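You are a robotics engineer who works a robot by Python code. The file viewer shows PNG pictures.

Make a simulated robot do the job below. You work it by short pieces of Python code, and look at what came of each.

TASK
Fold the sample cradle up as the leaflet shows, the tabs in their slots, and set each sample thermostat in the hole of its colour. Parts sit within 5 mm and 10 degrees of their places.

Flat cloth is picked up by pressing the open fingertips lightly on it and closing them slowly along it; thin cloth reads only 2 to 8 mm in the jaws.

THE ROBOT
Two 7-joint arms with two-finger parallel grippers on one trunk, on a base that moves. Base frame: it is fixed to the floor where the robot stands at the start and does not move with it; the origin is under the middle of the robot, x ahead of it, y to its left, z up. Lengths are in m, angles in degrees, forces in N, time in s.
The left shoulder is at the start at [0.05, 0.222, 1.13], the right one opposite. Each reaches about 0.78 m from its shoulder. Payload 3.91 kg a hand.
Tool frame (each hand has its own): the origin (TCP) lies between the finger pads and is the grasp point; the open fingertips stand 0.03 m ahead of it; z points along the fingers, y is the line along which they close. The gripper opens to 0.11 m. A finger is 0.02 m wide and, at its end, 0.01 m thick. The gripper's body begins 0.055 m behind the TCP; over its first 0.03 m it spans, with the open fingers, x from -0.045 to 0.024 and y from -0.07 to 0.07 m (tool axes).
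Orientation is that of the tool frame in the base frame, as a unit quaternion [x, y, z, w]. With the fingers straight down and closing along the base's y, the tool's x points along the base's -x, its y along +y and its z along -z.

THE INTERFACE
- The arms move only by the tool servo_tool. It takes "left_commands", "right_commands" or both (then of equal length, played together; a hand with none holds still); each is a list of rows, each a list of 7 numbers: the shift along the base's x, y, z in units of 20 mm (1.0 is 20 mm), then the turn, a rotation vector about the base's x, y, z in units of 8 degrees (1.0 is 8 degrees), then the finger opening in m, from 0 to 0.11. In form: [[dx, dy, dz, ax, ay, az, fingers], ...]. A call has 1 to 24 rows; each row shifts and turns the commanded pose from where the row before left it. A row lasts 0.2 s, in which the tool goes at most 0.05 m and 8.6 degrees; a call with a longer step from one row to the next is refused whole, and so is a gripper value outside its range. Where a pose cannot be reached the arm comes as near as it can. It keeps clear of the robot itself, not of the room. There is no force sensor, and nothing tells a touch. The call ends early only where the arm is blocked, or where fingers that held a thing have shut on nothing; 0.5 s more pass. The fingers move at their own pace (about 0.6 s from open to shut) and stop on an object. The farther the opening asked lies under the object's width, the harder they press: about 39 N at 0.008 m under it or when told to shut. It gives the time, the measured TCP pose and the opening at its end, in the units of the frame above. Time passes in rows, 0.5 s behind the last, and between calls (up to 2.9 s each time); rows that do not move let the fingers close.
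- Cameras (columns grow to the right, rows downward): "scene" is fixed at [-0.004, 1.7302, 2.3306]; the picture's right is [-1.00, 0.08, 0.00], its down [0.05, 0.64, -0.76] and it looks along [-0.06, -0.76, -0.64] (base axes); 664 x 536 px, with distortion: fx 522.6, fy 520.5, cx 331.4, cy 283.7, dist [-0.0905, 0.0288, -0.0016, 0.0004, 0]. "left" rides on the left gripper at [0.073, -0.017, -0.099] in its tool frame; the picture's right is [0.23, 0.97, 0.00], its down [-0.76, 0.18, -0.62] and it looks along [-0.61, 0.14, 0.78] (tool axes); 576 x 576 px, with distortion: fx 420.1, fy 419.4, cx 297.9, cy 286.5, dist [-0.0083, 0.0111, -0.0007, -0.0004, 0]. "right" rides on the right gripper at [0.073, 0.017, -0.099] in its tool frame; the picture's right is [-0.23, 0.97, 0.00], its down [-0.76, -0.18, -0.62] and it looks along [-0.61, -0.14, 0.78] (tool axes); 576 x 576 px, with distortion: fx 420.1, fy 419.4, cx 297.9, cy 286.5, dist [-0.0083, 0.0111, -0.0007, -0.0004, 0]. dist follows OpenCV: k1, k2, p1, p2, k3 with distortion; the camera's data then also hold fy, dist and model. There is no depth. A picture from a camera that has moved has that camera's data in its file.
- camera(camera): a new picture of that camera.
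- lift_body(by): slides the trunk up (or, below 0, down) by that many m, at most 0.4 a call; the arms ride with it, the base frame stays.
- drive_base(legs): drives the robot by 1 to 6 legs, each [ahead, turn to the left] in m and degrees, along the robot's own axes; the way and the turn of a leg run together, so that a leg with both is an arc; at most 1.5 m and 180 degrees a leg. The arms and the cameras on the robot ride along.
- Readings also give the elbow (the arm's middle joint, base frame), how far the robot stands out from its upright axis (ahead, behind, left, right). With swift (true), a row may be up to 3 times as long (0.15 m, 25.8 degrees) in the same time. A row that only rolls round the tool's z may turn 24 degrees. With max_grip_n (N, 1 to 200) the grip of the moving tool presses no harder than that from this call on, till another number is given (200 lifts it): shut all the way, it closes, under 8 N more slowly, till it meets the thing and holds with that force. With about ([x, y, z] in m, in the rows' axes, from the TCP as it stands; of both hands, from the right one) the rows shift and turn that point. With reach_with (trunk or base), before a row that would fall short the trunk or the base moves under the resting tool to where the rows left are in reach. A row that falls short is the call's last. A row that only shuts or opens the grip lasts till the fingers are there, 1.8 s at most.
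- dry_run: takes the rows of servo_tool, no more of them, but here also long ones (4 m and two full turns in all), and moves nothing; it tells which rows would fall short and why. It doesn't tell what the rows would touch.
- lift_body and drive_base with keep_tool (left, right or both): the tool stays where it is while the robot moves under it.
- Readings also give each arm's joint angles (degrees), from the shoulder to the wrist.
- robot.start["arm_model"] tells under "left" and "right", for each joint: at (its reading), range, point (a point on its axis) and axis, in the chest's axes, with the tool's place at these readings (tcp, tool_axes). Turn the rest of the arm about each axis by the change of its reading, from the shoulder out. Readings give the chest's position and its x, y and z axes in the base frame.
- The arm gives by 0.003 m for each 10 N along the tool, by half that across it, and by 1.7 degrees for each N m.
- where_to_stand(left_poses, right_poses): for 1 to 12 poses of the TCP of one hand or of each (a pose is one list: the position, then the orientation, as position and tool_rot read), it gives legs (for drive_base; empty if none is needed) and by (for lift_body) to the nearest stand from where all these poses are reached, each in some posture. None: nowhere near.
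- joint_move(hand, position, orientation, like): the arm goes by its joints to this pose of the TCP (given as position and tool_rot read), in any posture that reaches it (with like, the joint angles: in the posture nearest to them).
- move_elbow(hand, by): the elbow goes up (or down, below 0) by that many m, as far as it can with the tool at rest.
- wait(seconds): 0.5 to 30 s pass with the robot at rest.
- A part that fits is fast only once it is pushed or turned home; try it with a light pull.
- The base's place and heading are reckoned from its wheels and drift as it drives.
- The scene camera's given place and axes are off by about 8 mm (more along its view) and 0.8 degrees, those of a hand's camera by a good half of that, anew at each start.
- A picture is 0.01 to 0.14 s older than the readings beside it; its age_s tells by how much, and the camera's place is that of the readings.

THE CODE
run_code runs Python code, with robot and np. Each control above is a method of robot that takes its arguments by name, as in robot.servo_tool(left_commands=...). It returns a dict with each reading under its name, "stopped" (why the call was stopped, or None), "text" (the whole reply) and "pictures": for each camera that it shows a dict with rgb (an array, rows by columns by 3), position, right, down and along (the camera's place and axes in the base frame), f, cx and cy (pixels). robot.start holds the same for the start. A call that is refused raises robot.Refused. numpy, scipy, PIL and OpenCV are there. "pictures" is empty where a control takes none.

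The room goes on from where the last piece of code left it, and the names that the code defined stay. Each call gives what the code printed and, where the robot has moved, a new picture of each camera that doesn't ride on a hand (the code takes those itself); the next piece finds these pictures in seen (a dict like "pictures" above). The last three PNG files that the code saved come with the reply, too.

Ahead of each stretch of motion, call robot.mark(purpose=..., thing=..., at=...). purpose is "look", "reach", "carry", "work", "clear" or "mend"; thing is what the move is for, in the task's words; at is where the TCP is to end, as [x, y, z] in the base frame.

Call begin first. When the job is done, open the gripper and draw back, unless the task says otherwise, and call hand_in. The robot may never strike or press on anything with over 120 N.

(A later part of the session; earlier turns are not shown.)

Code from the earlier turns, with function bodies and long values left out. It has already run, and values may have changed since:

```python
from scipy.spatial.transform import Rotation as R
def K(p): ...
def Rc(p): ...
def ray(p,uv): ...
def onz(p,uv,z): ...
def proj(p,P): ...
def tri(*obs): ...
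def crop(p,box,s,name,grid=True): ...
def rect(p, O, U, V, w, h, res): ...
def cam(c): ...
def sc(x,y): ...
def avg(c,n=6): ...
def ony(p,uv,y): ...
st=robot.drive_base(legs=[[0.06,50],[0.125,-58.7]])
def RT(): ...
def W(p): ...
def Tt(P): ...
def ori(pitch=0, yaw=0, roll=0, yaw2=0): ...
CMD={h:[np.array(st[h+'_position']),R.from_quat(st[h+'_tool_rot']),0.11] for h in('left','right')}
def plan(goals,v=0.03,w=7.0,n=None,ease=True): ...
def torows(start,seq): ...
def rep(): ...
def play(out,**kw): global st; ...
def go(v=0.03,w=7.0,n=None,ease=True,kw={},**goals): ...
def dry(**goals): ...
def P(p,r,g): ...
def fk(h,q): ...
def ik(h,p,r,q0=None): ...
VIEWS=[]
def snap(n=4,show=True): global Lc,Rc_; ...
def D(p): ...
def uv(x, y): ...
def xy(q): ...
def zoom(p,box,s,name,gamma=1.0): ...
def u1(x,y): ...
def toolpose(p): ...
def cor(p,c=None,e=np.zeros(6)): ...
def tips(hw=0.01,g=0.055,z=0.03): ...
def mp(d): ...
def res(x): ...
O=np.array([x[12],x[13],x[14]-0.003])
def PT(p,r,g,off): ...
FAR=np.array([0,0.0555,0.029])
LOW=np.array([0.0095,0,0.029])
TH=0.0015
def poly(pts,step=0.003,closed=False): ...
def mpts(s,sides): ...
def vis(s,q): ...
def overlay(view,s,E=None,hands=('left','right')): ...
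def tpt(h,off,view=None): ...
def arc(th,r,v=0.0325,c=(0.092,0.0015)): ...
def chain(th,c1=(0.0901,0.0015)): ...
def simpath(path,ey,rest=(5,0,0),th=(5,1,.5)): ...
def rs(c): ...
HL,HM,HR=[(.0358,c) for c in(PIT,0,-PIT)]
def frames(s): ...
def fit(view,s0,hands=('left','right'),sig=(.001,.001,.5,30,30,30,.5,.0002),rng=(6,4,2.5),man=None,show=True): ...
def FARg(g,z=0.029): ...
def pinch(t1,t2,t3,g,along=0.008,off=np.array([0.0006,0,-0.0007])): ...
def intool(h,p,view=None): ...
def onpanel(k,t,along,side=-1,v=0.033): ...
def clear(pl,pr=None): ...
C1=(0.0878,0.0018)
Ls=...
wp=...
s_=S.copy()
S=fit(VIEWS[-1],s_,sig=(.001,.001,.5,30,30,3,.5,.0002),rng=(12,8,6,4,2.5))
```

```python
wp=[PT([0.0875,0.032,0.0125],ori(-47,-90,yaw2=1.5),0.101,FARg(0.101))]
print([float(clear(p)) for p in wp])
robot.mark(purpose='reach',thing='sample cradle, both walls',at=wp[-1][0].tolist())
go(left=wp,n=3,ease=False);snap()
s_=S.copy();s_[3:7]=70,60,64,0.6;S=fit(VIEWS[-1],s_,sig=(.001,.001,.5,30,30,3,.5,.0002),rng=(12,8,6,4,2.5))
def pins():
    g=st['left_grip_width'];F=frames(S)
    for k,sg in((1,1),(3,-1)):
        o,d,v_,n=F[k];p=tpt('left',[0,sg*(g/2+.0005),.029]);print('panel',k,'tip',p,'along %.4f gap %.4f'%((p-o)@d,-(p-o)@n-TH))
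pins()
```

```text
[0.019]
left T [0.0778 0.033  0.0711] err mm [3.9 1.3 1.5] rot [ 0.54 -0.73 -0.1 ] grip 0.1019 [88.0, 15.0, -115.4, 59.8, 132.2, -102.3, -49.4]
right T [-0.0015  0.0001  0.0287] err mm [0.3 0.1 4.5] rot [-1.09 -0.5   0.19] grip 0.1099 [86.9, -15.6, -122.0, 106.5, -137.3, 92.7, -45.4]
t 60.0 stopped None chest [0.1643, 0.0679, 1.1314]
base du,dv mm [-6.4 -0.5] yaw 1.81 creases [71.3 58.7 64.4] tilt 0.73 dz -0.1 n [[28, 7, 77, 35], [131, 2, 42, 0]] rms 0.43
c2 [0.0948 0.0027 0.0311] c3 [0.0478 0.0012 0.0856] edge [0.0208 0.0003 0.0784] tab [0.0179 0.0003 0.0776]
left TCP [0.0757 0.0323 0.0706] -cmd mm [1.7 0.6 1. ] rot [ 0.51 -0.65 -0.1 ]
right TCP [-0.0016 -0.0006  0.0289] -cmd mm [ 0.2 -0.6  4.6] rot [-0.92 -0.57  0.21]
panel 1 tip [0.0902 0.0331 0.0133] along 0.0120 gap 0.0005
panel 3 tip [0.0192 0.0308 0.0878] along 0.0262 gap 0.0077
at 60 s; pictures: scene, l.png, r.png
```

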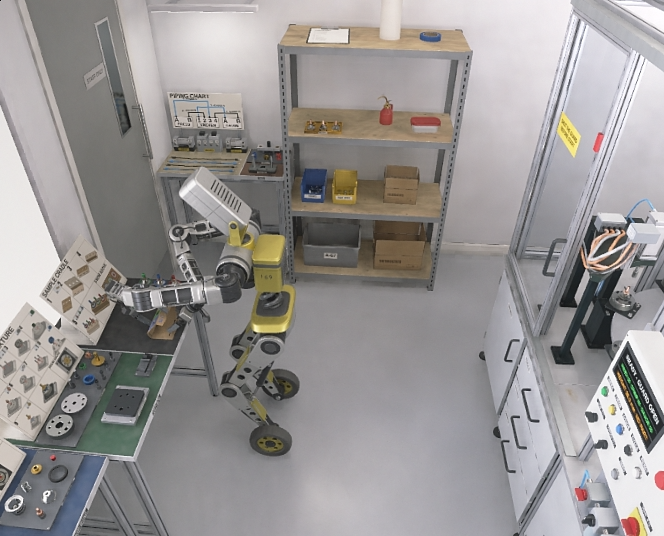

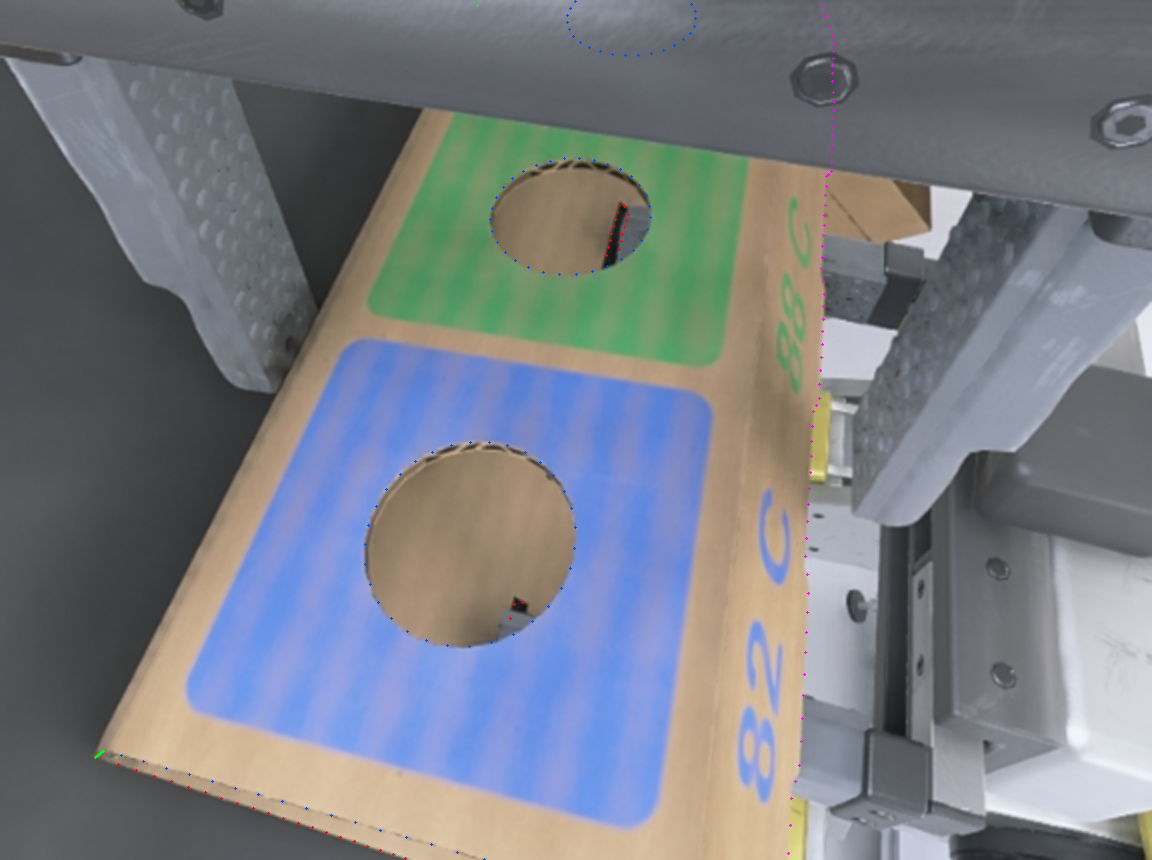

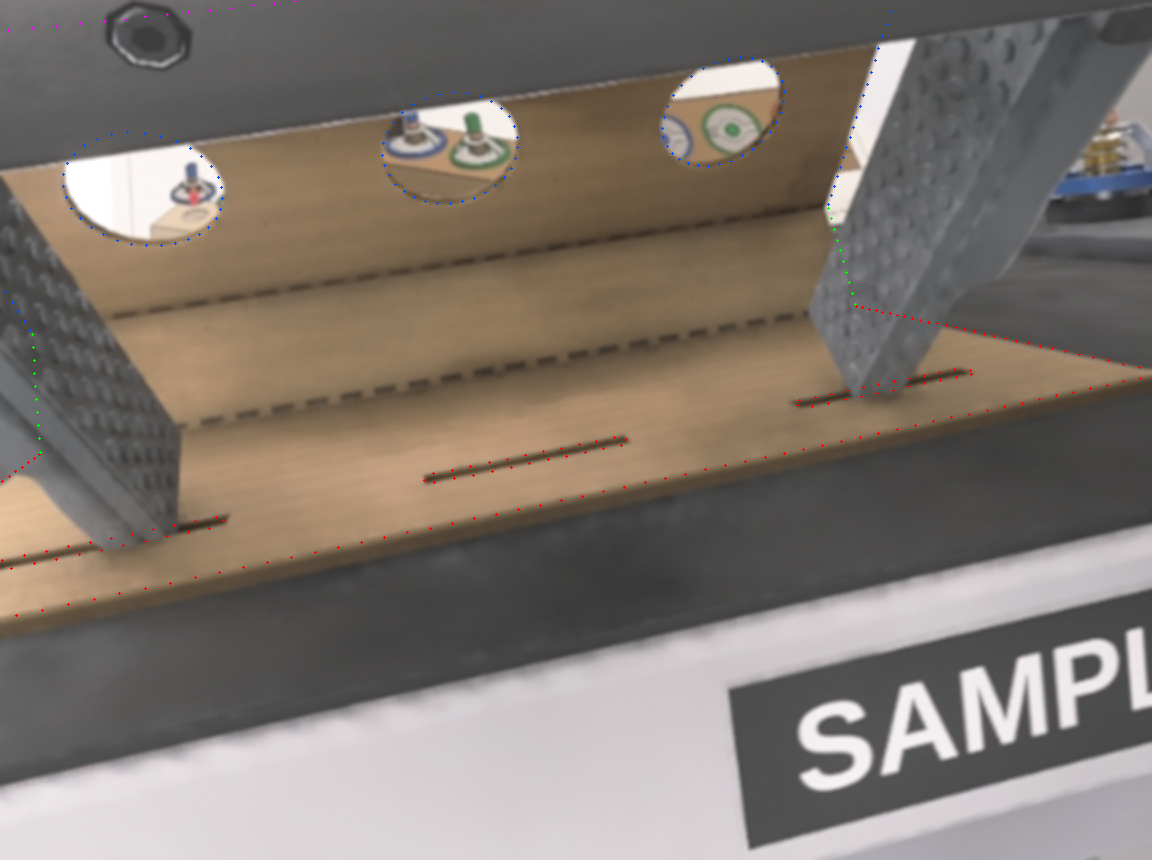

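```python
seq=[([0.0875,.0125],48.6,.097,.097),([0.0875,.0125],49,.093,.093),([0.0882,.0123],47.5,.089,.089),([0.089,.012],45.5,.0855,.0855),([0.09,.0116],43,.082,.082),([0.091,.0112],40,.0785,.0785),([0.092,.0107],37,.075,.075),([0.092,.0107],37,.0745,.068),([0.092,.0107],37,.0745,.068)]
Ls=[PT([p[0],0.0325,p[1]],ori(-a,-90,yaw2=1.7),gc,FARg(g)) for p,a,g,gc in seq]
print([float(clear(p)) for p in Ls])
robot.mark(purpose='work',thing='sample cradle, both walls',at=Ls[-1][0].tolist())
play(dict(left=Ls),max_grip_n=20);snap()
s_=S.copy();s_[3:7]=53,90,90,0.6;S=fit(VIEWS[-1],s_,sig=(.001,.001,.5,30,30,10,.5,.0002),rng=(8,6,4,2.5));pins()
```

```text
[0.026, 0.029, 0.032, 0.035, 0.039, 0.038, 0.034, 0.034, 0.034]
left T [0.0809 0.0323 0.0556] err mm [ 1.6  0.1 -1. ] rot [ 0.24 -0.47  0.07] grip 0.0737 [90.5, 18.3, -116.5, 68.3, 127.2, -92.0, -46.6]
right T [-0.0011  0.0008  0.0293] err mm [0.7 0.8 5.1] rot [-0.97 -0.49  0.49] grip 0.1099 [87.0, -15.5, -121.9, 106.6, -137.4, 92.6, -45.5]
t 62.7 stopped None chest [0.1641, 0.0677, 1.1312]
base du,dv mm [-6.1 -1. ] yaw 2.03 creases [54.  93.4 68.5] tilt 0.76 dz -0.2 n [[8, 10, 74, 0], [130, 0, 11, 2]] rms 0.47
c2 [0.1032 0.0029 0.027 ] c3 [0.0421 0.0007 0.0651] edge [ 0.0196 -0.      0.0484] tab [ 0.0172 -0.0001  0.0466]
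left TCP [0.0802 0.0319 0.0574] -cmd mm [ 0.9 -0.3  0.9] rot [ 0.38 -0.34 -0.08]
right TCP [-0.0014 -0.0005  0.0289] -cmd mm [ 0.4 -0.5  4.7] rot [-0.98 -0.49  0.49]
panel 1 tip [0.0929 0.0325 0.0119] along 0.0123 gap -0.0003
panel 3 tip [0.033  0.0305 0.0565] along 0.0116 gap -0.0036
at 63 s; pictures: scene, l.png, r.png
```

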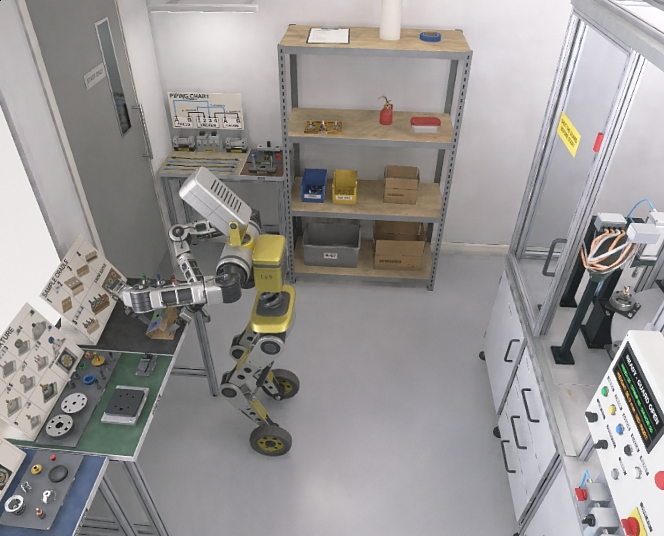

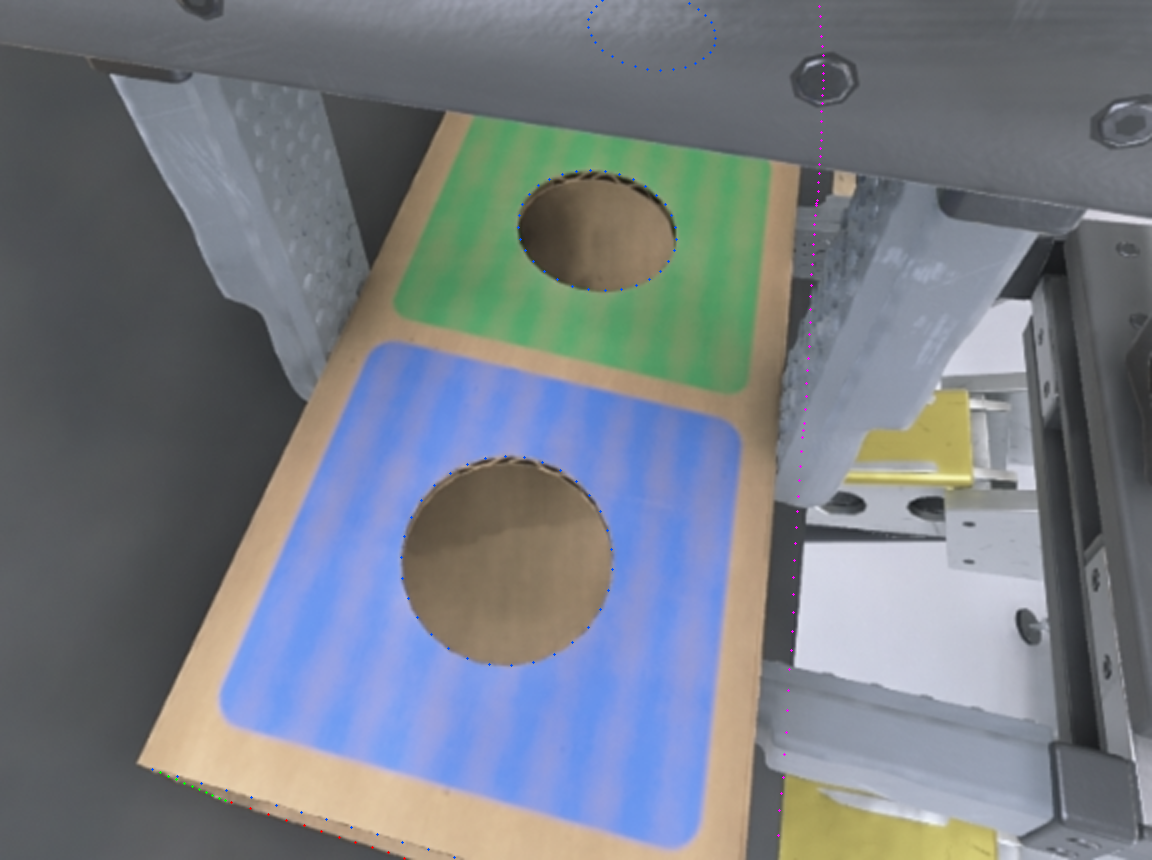

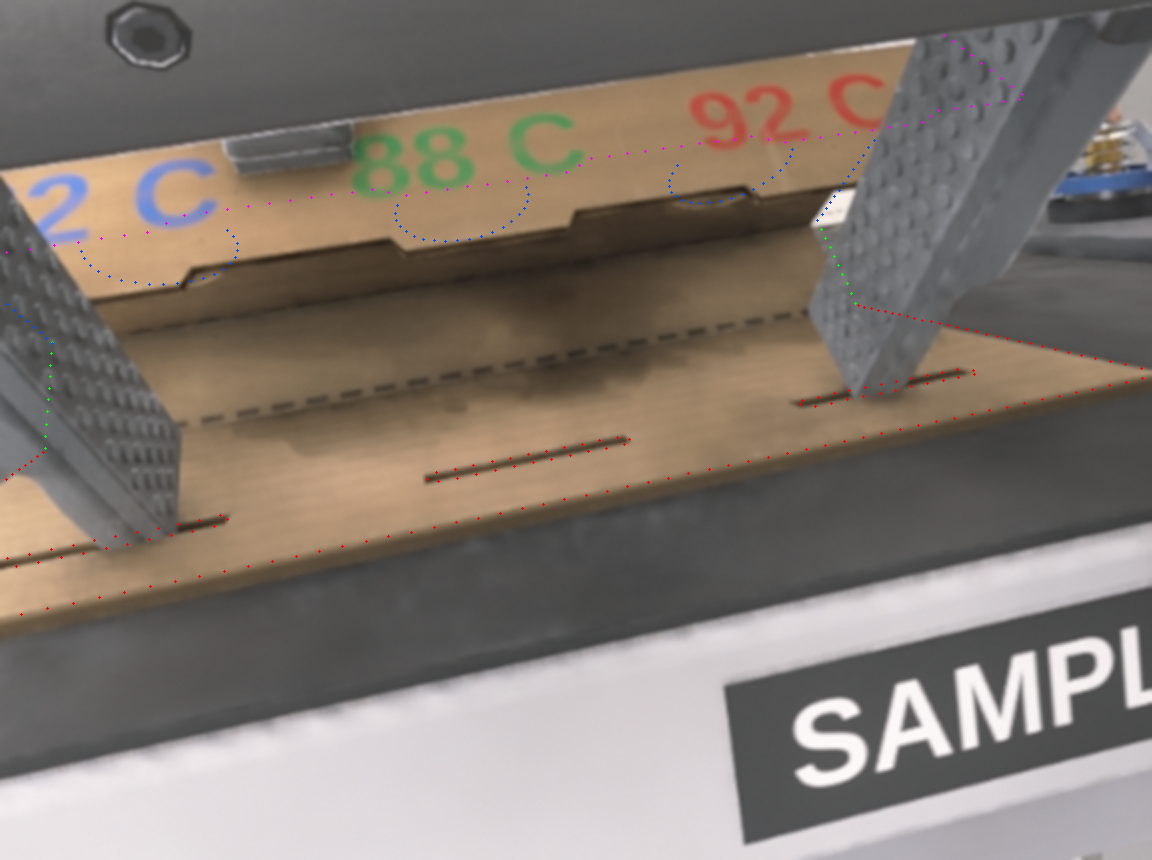

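```python
s_=S.copy();s_[5]=86
S=fit(VIEWS[-1],s_,rng=(3,2.5),show=False,man=[('right',3,(.031,.0145,-1),(403,253)),('right',3,(.031,-.0145,-1),(568,227)),('right',3,(.028,.0163,-1),(391,238)),('right',3,(.028,-.0163,-1),(576,211)),('left',2,(*HL,-1),(507,560)),('left',2,(*HM,-1),(597,230))]);pins()
F=frames(S);hinge=W(F[1][0]+0.033*F[1][2]);axis=RT().apply(-F[1][2]);G0=list(CMD['left'])
def tipU(a,dz=0,G=None):
    G=G or G0;r=R.from_rotvec(axis*np.radians(a));return [hinge+r.apply(G[0]-hinge)+[0,0,dz],r*G[1],0.068]
angs=[0,0,1,3.5,7,11,15,19,23,26,27]
Rp=[(.012,.003),(.011,.008),(.004,.010),(-.006,.011),(-.016,.012),(-.025,.012),(-.032,.012),(-.036,.012),(-.038,.012),(-.038,.012),(-.038,.012)]
Ls=[tipU(a,-0.001*a/27) for a in angs];Rs=[PT([u,0,h],ori(45),0.11,LOW) for u,h in Rp]
print([float(clear(a,b)) for a,b in zip(Ls,Rs)],clear(tipU(36),Rs[-1]));dry(left=Ls,right=Rs)
robot.mark(purpose='work',thing='sample cradle, tabs into slots',at=Ls[-1][0].tolist())
play(dict(left=Ls,right=Rs));snap()
s_=S.copy();s_[3]+=27;s_[6]=0.2;S=fit(VIEWS[-1],s_,sig=(.002,.002,.5,3,2,2,.5,.0002),rng=(5,4,2.5));pins()
```

```text
base du,dv mm [-5.8 -0.7] yaw 2.06 creases [53.4 93.4 94.5] tilt 1.03 dz -0.2 n [[0, 0, 64, 0], [129, 0, 9, 44]] rms 0.49
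c2 [0.1036 0.0033 0.0273] c3 [0.0427 0.0011 0.0657] edge [0.0297 0.0006 0.0409] tab [0.0283 0.0006 0.0382]
left TCP [0.0802 0.0312 0.057 ] -cmd mm [ 0.9 -1.   0.4] rot [ 0.41 -0.34 -0.06]
right TCP [-0.0014 -0.0002  0.029 ] -cmd mm [ 0.4 -0.2  4.8] rot [-0.97 -0.49  0.51]
panel 1 tip [0.0929 0.0318 0.0114] along 0.0114 gap -0.0001
panel 3 tip [0.033  0.0298 0.056 ] along 0.0126 gap 0.0017
[0.033, 0.031, 0.033, 0.036, 0.037, 0.038, 0.038, 0.038, 0.036, 0.034, 0.034] 0.03
every row is in reach
left T [0.0575 0.0307 0.048 ] err mm [ 1.9 -0.5  0.9] rot [0.35 0.28 0.23] grip 0.0736 [100.5, 27.6, -121.9, 100.8, 105.2, -66.2, -23.9]
right T [-0.0523 -0.0011  0.0388] err mm [-0.5 -1.1 -0.4] rot [-0.17  0.04 -0.03] grip 0.1099 [85.1, -19.0, -119.9, 112.3, -135.6, 100.4, -39.6]
t 65.1 stopped None chest [0.1645, 0.0678, 1.1312]
base du,dv mm [-8.2 -0.9] yaw 2.22 creases [76.8 97.9 93.8] tilt 0.33 dz -0.3 n [[10, 10, 75, 0], [126, 0, 16, 52]] rms 0.33
c2 [0.0903 0.0029 0.031 ] c3 [0.0187 0.0001 0.0371] edge [0.0181 0.0001 0.0091] tab [0.0181 0.0001 0.0061]
left TCP [0.056  0.0313 0.0481] -cmd mm [0.4 0.  1. ] rot [0.28 0.19 0.21]
right TCP [-0.0503 -0.0008  0.039 ] -cmd mm [ 1.5 -0.8 -0.3] rot [-0.02  0.29  0.03]
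panel 1 tip [0.0875 0.0326 0.013 ] along 0.0121 gap 0.0009
panel 3 tip [0.0141 0.03   0.0262] along 0.0110 gap 0.0017
at 65 s; pictures: scene, l.png, r.png
```

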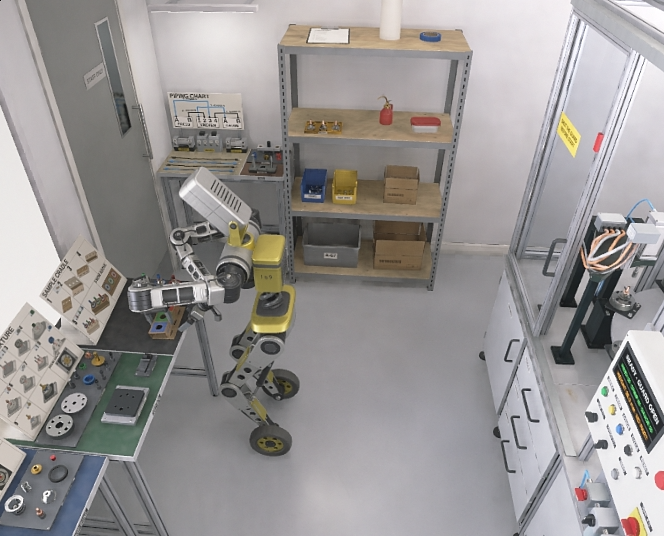

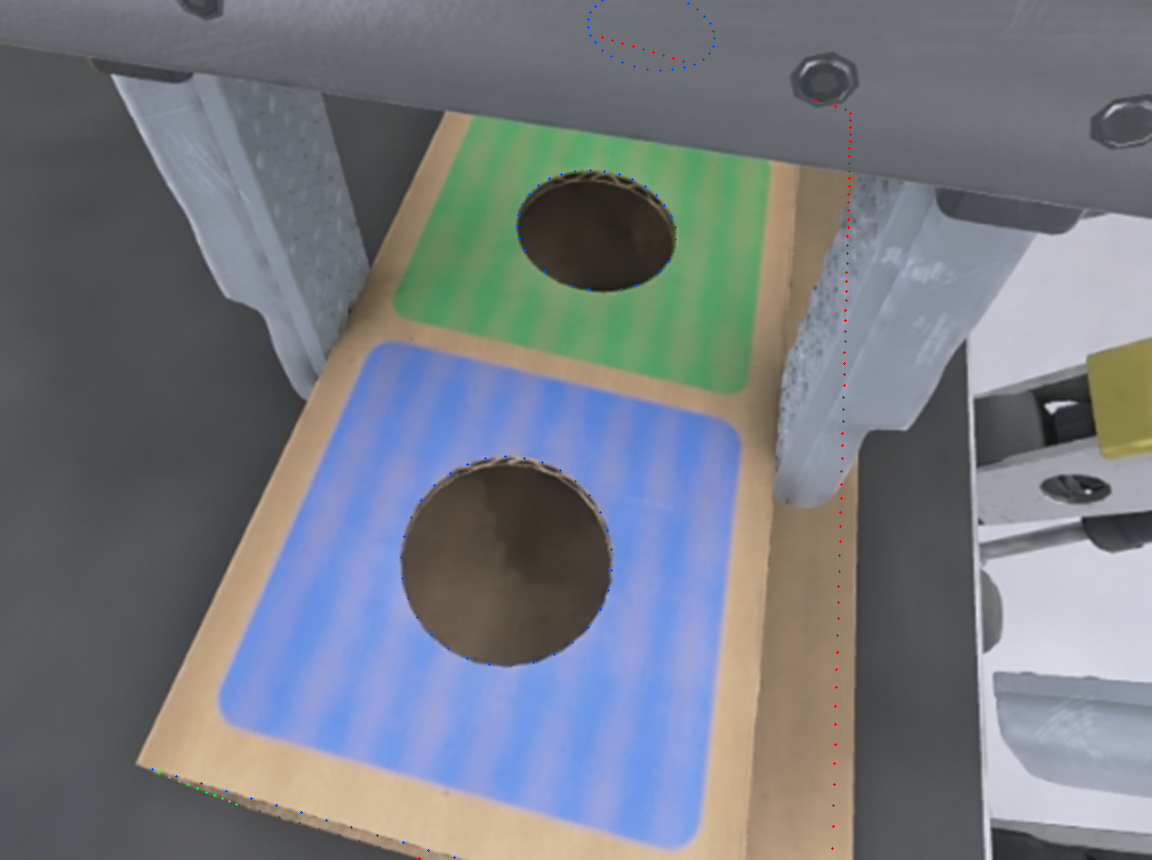

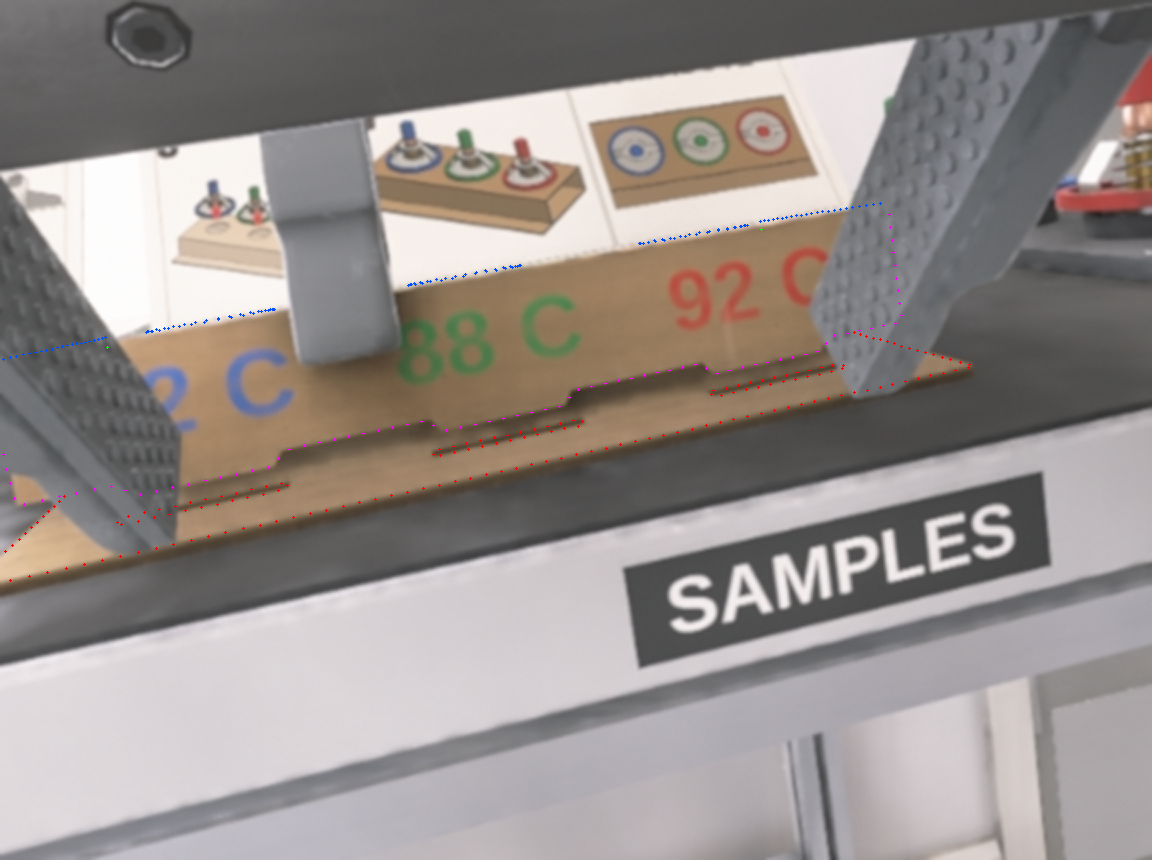

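```python
vw=VIEWS[-1]
q=cor(vw['left']);print('front edge',[Tt(onz(q,uv(*p),O[2]+0.003)) for p in((857,500),(855,700),(853,850))], 'mat edge',[Tt(onz(q,uv(*p),O[2])) for p in((970,400),(983,850))])
q=cor(vw['right']);print('front edge',[Tt(onz(q,uv(*p),O[2]+0.003)) for p in((972,365),(500,469))],'mat edge',[Tt(onz(q,uv(*p),O[2])) for p in((0,664),(1150,408))])
for HOFF in(-0.0015,0.0015,0):
    s_=S.copy();s_[0]=-0.0095;s_[3:6]=77,98,88;print('HOFF',HOFF);s_=fit(vw,s_,sig=(.002,.002,.5,10,10,10,.3,.0002),rng=(9,7,5,4,2.5),show=False)
zoom(vw['right'],(380,270,760,490),3,'a.png');zoom(vw['left'],(100,700,500,860),3,'b.png',0.7);zoom(vw['right'],(0,400,320,600),3,'c.png')
```

```text
front edge [array([-0.0109,  0.0212,  0.003 ]), array([-0.0124,  0.059 ,  0.003 ]), array([-0.0132,  0.0814,  0.003 ])] mat edge [array([-0.0375, -0.0146,  0.    ]), array([-0.0366,  0.0746,  0.    ])]
front edge [array([-0.006, -0.1  ,  0.003]), array([-0.0101,  0.0041,  0.003 ])] mat edge [array([-0.041 ,  0.0814,  0.    ]), array([-0.0403, -0.1101,  0.    ])]
HOFF -0.0015
base du,dv mm [-9.9 -1.1] yaw 2.25 creases [ 71.9 101.6  87.2] tilt 0.64 dz -0.2 n [[29, 10, 75, 0], [126, 0, 0, 52]] rms 0.30
c2 [0.0909 0.0029 0.028 ] c3 [0.021  0.0002 0.0367] edge [ 0.0167 -0.      0.009 ] tab [ 0.0163 -0.      0.0061]
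left TCP [0.0566 0.0312 0.0457] -cmd mm [ 1.  -0.  -1.4] rot [0.24 0.2  0.2 ]
right TCP [-0.0513 -0.0008  0.0388] -cmd mm [ 0.5 -0.8 -0.4] rot [-0.01  0.26  0.06]
HOFF 0.0015
base du,dv mm [-11.   -1.1] yaw 2.19 creases [ 68.9 106.6  89.9] tilt 0.30 dz -0.4 n [[29, 10, 75, 0], [126, 0, 0, 52]] rms 0.29
c2 [0.0917 0.0029 0.0326] c3 [0.0183 0.     0.0366] edge [ 0.0162 -0.      0.0087] tab [ 0.016  -0.      0.0057]
left TCP [0.0572 0.0313 0.0493] -cmd mm [1.6 0.  2.2] rot [0.28 0.19 0.21]
right TCP [-0.0518 -0.0008  0.0384] -cmd mm [ 0.  -0.8 -0.8] rot [0.   0.31 0.06]
HOFF 0
base du,dv mm [-10.5  -1.1] yaw 2.23 creases [ 70.4 104.1  88.6] tilt 0.45 dz -0.3 n [[28, 9, 74, 0], [126, 0, 17, 52]] rms 0.28
c2 [0.0913 0.0029 0.0303] c3 [0.0196 0.0001 0.0367] edge [ 0.0164 -0.      0.0088] tab [ 0.0161 -0.      0.0059]
left TCP [0.0569 0.0313 0.0475] -cmd mm [ 1.3 -0.   0.4] rot [0.25 0.19 0.2 ]
right TCP [-0.0515 -0.0008  0.0386] -cmd mm [ 0.3 -0.8 -0.6] rot [-0.    0.28  0.06]
at 65 s; pictures: a.png, b.png, c.png
```

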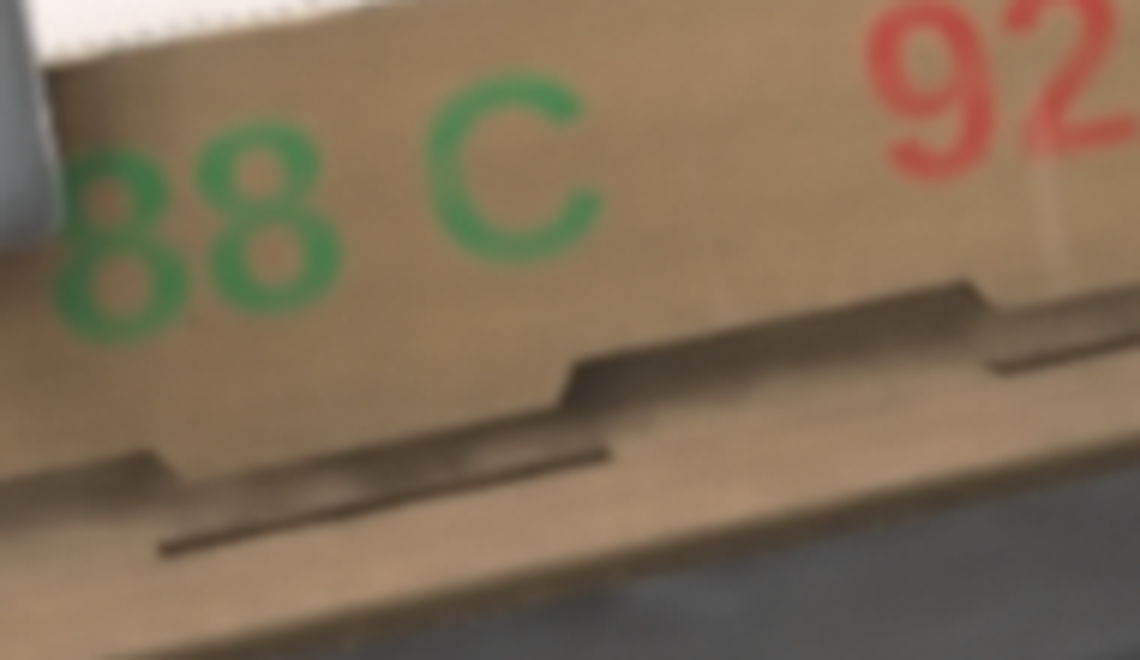

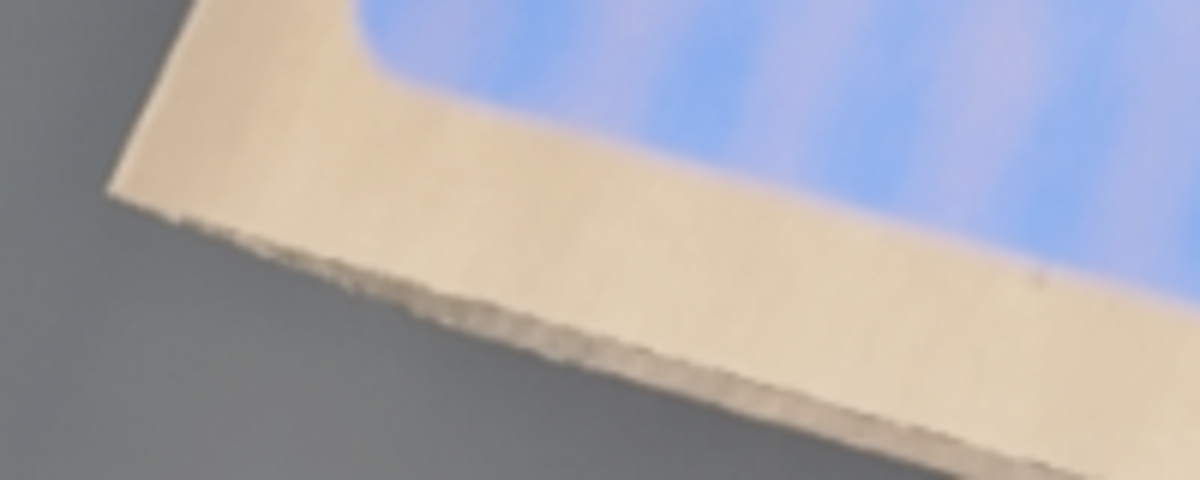

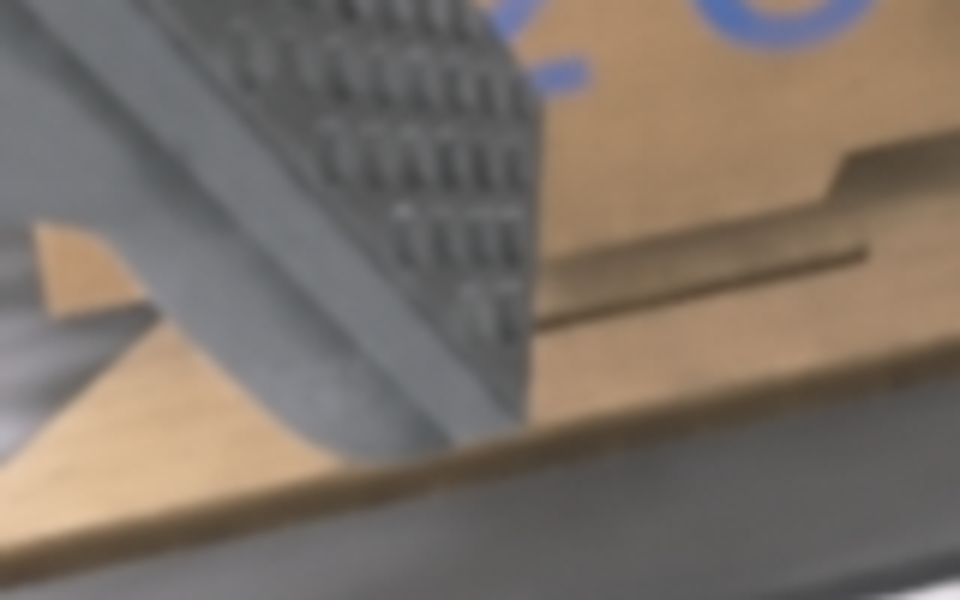

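```python
S=s_
def shift(h,d,g=None,pitch=0,about=None):
    p,r,g0=CMD[h];Rp=R.from_rotvec(axis*np.radians(pitch));c=p if about is None else W(about)
    return [c+Rp.apply(p-c)+RT().apply(d),Rp*r,g0 if g is None else g]
def tabrep():
    F=frames(S);t=F[3][0]+F[3][1]*.031;print('tab in base frame u %.4f (slot .0203)  above base top %.4f'%((t-F[0][0])@F[0][1],(t-F[0][0])@F[0][3]-TH))
a=shift('left',[-0.006,0,0.0005])
robot.mark(purpose='work',thing='sample cradle, tabs into slots',at=a[0].tolist())
go(left=[a],n=3,ease=False,kw=dict(max_grip_n=12));snap()
s_=S.copy();s_[3:6]=78,96,87;S=fit(VIEWS[-1],s_,sig=(.003,.002,.5,10,10,10,.3,.0002),rng=(9,7,5,4,2.5));pins();tabrep()
```

```text
left T [0.0511 0.0307 0.0479] err mm [ 1.5 -0.6  0.3] rot [0.37 0.12 0.32] grip 0.0736 [100.7, 28.1, -122.0, 102.5, 104.6, -65.9, -22.7]
right T [-0.0521 -0.0011  0.0388] err mm [-0.3 -1.1 -0.4] rot [-0.17  0.04 -0.03] grip 0.1099 [85.1, -19.0, -119.9, 112.3, -135.6, 100.4, -39.7]
t 66.0 stopped None chest [0.1646, 0.0678, 1.1311]
base du,dv mm [-16.2  -1.2] yaw 2.34 creases [ 71.3 103.1  89.2] tilt 0.46 dz -0.3 n [[31, 9, 75, 0], [135, 0, 29, 48]] rms 0.29
c2 [0.0851 0.0029 0.0304] c3 [ 0.0135 -0.      0.0369] edge [ 0.0106 -0.0002  0.009 ] tab [ 0.0103 -0.0002  0.0061]
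left TCP [0.0507 0.0312 0.0477] -cmd mm [ 1.1 -0.   0.1] rot [0.22 0.22 0.3 ]
right TCP [-0.0511 -0.0009  0.0386] -cmd mm [ 0.7 -0.9 -0.6] rot [-0.04  0.27  0.06]
panel 1 tip [0.0822 0.0326 0.0126] along 0.0125 gap 0.0025
panel 3 tip [0.0088 0.0299 0.0258] along 0.0114 gap 0.0007
tab in base frame u 0.0265 (slot .0203)  above base top 0.0032
at 66 s; pictures: scene, l.png, r.png
```

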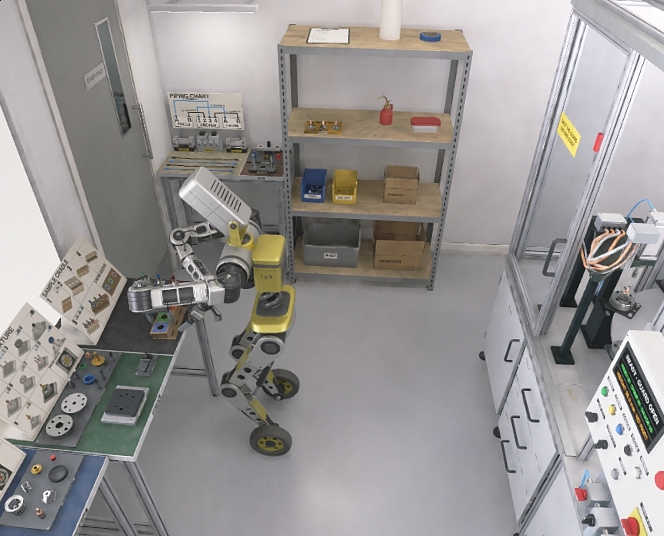

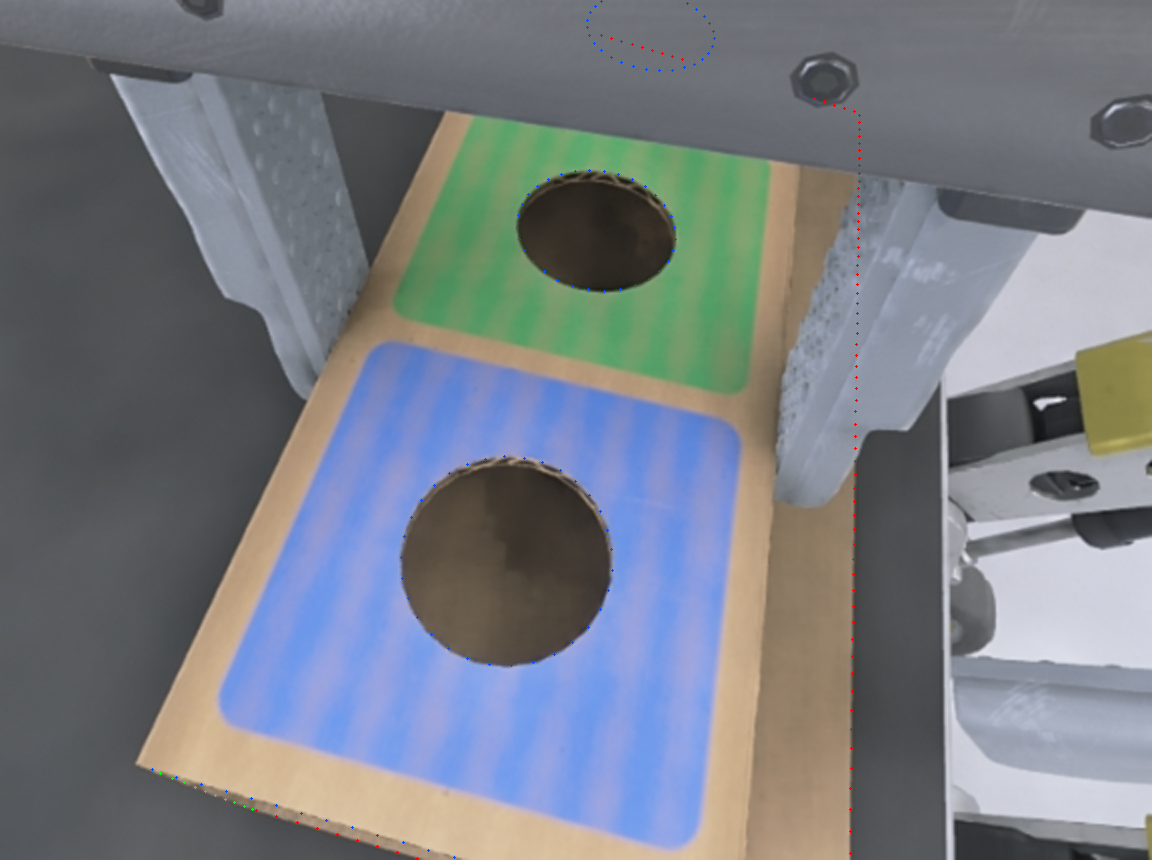

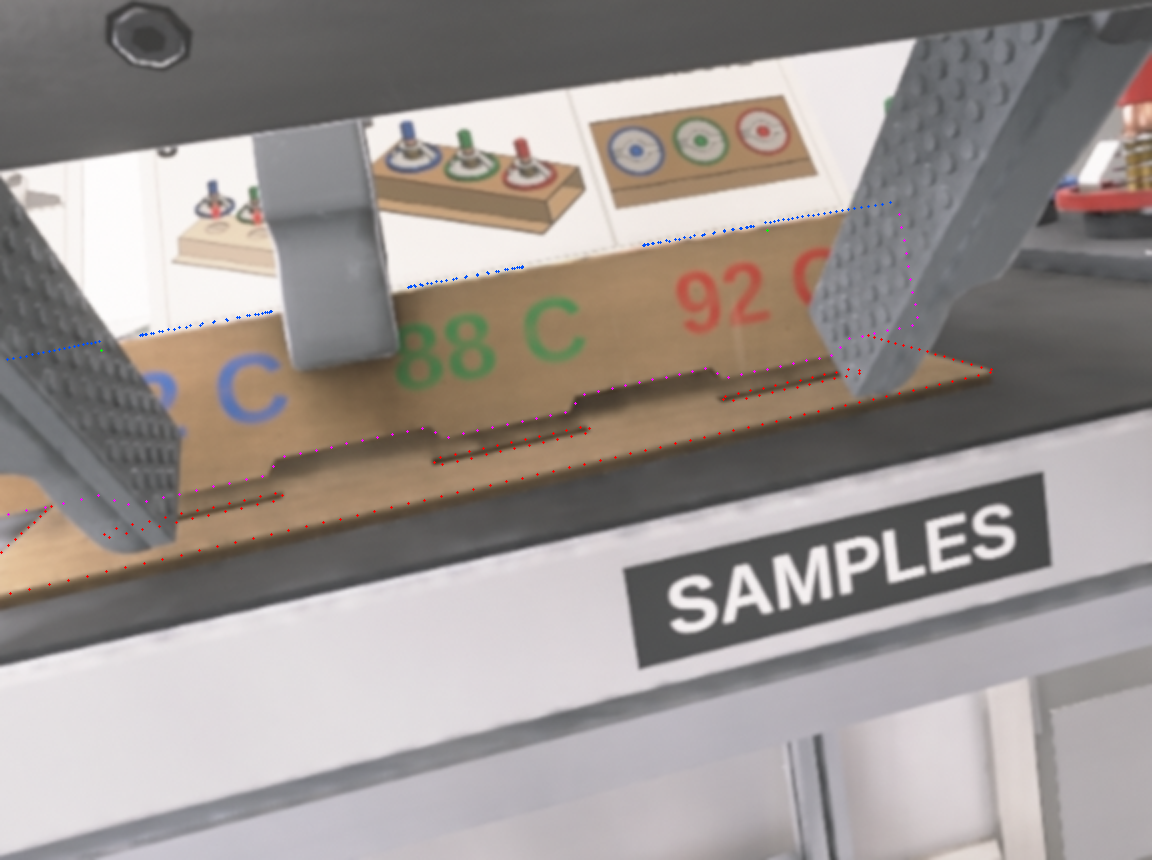

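```python
p,r,g=CMD['left'];Rz=R.from_euler('z',-2.2,degrees=True);c=W([0.0103,0,0])
Lg=[c+Rz.apply(p-c)+RT().apply([0.008,0,0.0]),Rz*r,0.068]
Rs=[PT([u,0,h],ori(45),0.11,LOW) for u,h in[(-.032,.008),(-.026,.003),(-.0225,.0009)]]
Ls=[CMD['left']]*3+plan(dict(left=[Lg]),n=6,ease=False)['left']
Rs+=[PT([u,0,.0009],ori(45),0.11,LOW) for u in np.linspace(-.0225,-.0052,7)[1:]]
print([float(clear(a,b)) for a,b in zip(Ls,Rs)])
robot.mark(purpose='work',thing='sample cradle, tabs into slots',at=Rs[-1][0].tolist())
play(dict(left=Ls,right=Rs),max_grip_n=16);snap();axis=RT().apply([0,-1,0])
s_=S.copy();s_[:6]=-0.002,0,0,80,94.5,88;S=fit(VIEWS[-1],s_,sig=(.003,.002,1,10,10,10,.3,.0002),rng=(9,7,5,4,2.5));pins();tabrep()
```

```text
[0.024, 0.022, 0.021, 0.02, 0.02, 0.019, 0.019, 0.018, 0.017]
left T [0.0601 0.0295 0.0486] err mm [ 1.3 -0.2  1. ] rot [ 0.34 -0.03  0.15] grip 0.0737 [100.2, 27.2, -121.4, 100.3, 104.8, -66.8, -26.0]
right T [-0.0218 -0.0005  0.0314] err mm [-2.8 -0.5  3.3] rot [ 0.07  0.21 -0.05] grip 0.1098 [86.1, -16.5, -121.4, 108.8, -137.0, 95.0, -42.6]
t 68.3 stopped None chest [0.1643, 0.0678, 1.1312]
base du,dv mm [-5.3 -0.9] yaw -0.05 creases [79.6 95.  93.6] tilt 0.98 dz -0.3 n [[14, 9, 75, 0], [112, 0, 0, 42]] rms 0.40
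c2 [ 0.0916 -0.001   0.0324] c3 [ 0.0198 -0.0009  0.038 ] edge [ 0.0194 -0.0009  0.01  ] tab [ 0.0194 -0.0009  0.007 ]
left TCP [0.0583 0.0288 0.0493] -cmd mm [-0.5 -0.9  1.7] rot [ 0.28 -0.05  0.1 ]
right TCP [-0.0201 -0.001   0.03  ] -cmd mm [-1.1 -1.   1.9] rot [ 0.22  0.26 -0.09]
panel 1 tip [0.09   0.0289 0.0143] along 0.0119 gap -0.0001
panel 3 tip [0.0165 0.0292 0.0272] along 0.0108 gap 0.0017
tab in base frame u 0.0248 (slot .0203)  above base top 0.0038
at 68 s; pictures: scene, l.png, r.png
```

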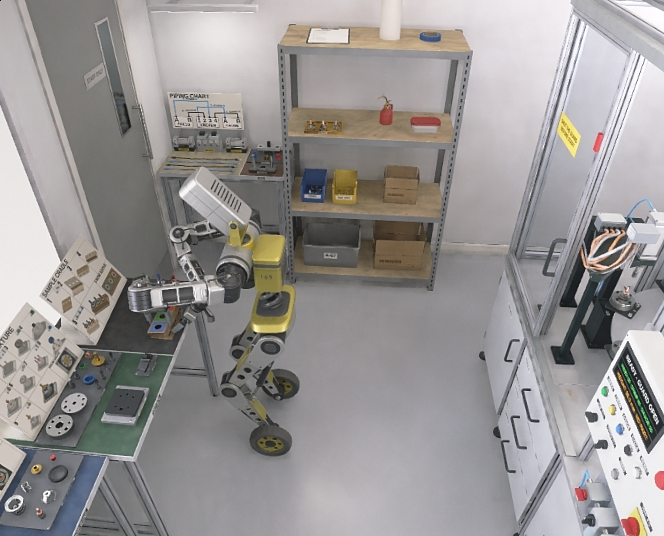

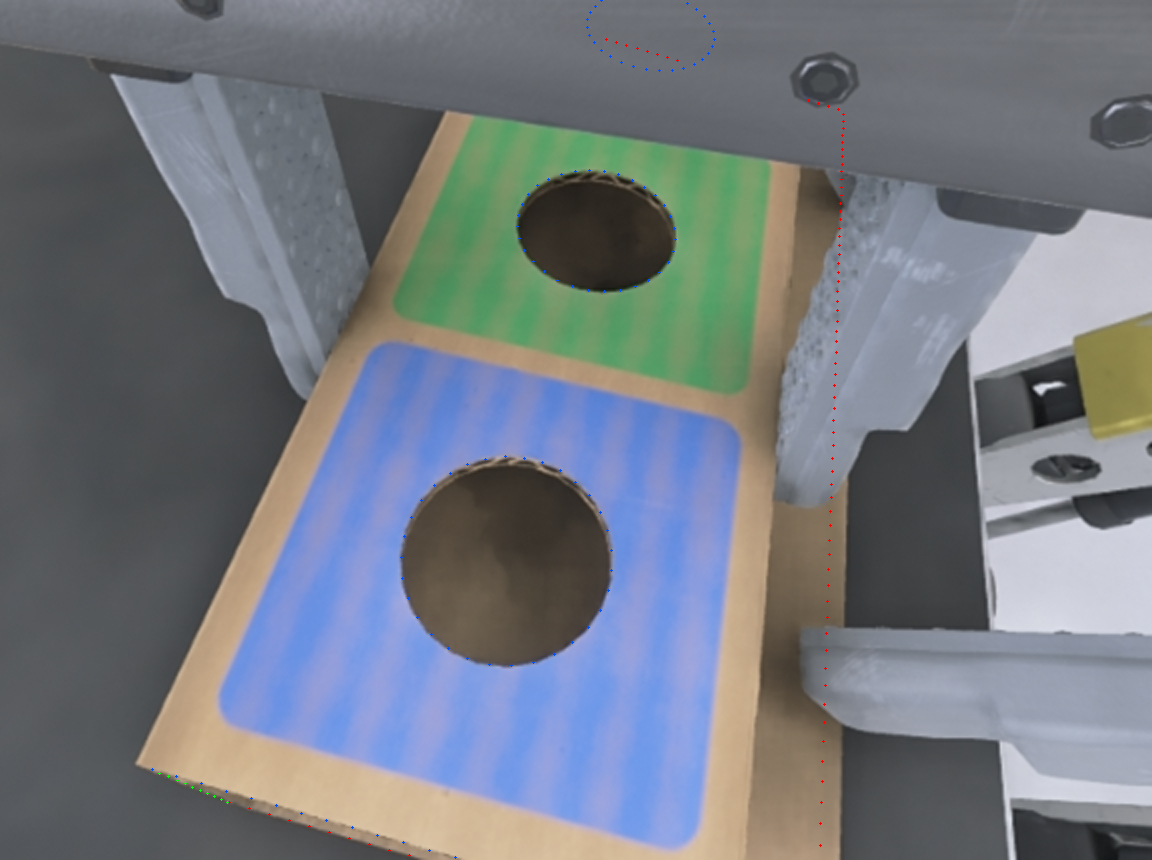

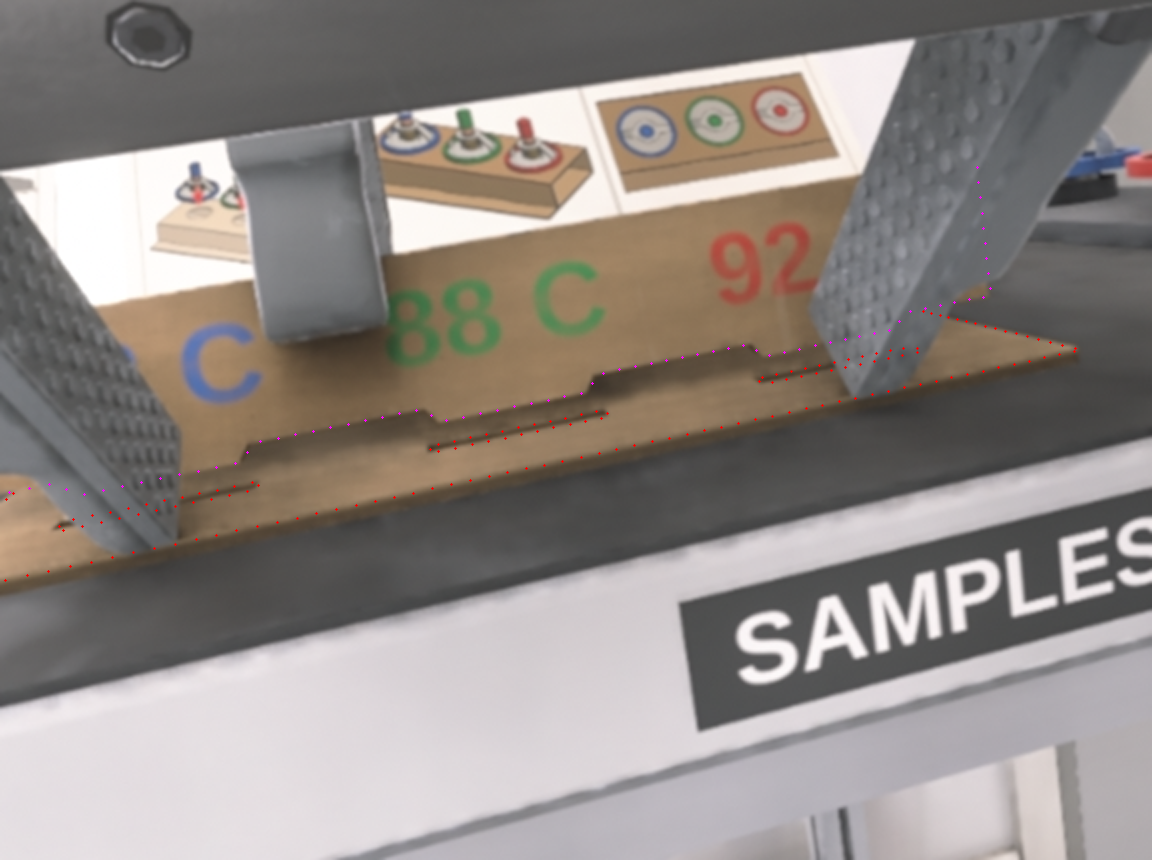

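```python
s_=S.copy();s_[:6]=-0.0085,-0.001,0,73.5,101,89;S=fit(VIEWS[-1],s_,sig=(.003,.002,1,10,10,10,.3,.0002),rng=(7,5,4,2.5),show=False);pins();tabrep();print(tpt('right',LOW))
```

```text
base du,dv mm [-7.6 -0.9] yaw -0.05 creases [ 73.3 101.1  88.9] tilt 1.15 dz -0.3 n [[23, 10, 75, 0], [111, 0, 0, 42]] rms 0.35
c2 [ 0.0925 -0.001   0.032 ] c3 [ 0.0207 -0.0009  0.0376] edge [ 0.018  -0.0009  0.0097] tab [ 0.0177 -0.0009  0.0067]
left TCP [0.0591 0.0287 0.0489] -cmd mm [ 0.3 -1.   1.3] rot [ 0.27 -0.08  0.12]
right TCP [-0.0212 -0.0011  0.0298] -cmd mm [-2.2 -1.1  1.6] rot [ 0.19  0.22 -0.11]
panel 1 tip [0.0909 0.0288 0.0139] along 0.0121 gap 0.0018
panel 3 tip [0.0173 0.0292 0.0268] along 0.0111 gap 0.0008
tab in base frame u 0.0253 (slot .0203)  above base top 0.0034
[-0.0075 -0.0011  0.0025]
at 68 s; pictures: none, as the robot has not moved
```

```python
a=shift('left',[-0.0062,0,-0.0012],pitch=0.8,about=[0.0845,0.03,0.002])
print(clear(a))
robot.mark(purpose='work',thing='sample cradle, tabs into slots',at=a[0].tolist())
go(left=[a],n=3,ease=False);snap()
s_=S.copy();s_[3:7]=81,95,88,0.4;S=fit(VIEWS[-1],s_,sig=(.002,.002,1,10,10,10,.3,.0002),rng=(9,7,5,4,2.5));pins();tabrep();print(tpt('right',LOW))
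```

```text
0.014
left T [0.0566 0.0288 0.0492] err mm [ 4.7 -1.   3.1] rot [ 0.3  -0.87  0.16] grip 0.0735 [100.8, 27.8, -121.8, 102.5, 102.7, -65.6, -23.7]
right T [-0.0215 -0.0005  0.0313] err mm [-2.5 -0.5  3.2] rot [ 0.07  0.21 -0.05] grip 0.1098 [86.1, -16.5, -121.4, 108.7, -137.0, 94.9, -42.6]
t 69.2 stopped None chest [0.1645, 0.0676, 1.1312]
base du,dv mm [-7.8 -0.9] yaw 0.01 creases [79.9 96.2 89.9] tilt 0.89 dz -0.2 n [[23, 9, 75, 0], [109, 0, 8, 44]] rms 0.36
c2 [ 0.089  -0.0009  0.0323] c3 [ 0.0171 -0.0009  0.0362] edge [ 0.0156 -0.0009  0.0082] tab [ 0.0154 -0.0009  0.0052]
left TCP [0.0552 0.0288 0.0484] -cmd mm [ 3.3 -1.   2.4] rot [ 0.28 -0.79  0.18]
right TCP [-0.021  -0.0012  0.0296] -cmd mm [-2.  -1.2  1.5] rot [ 0.15  0.32 -0.1 ]
panel 1 tip [0.0879 0.0289 0.0143] along 0.0120 gap 0.0002
panel 3 tip [0.0142 0.0292 0.0252] along 0.0111 gap 0.0008
tab in base frame u 0.0232 (slot .0203)  above base top 0.0021
[-0.0073 -0.0011  0.0023]
at 69 s; pictures: scene, l.png, r.png
```

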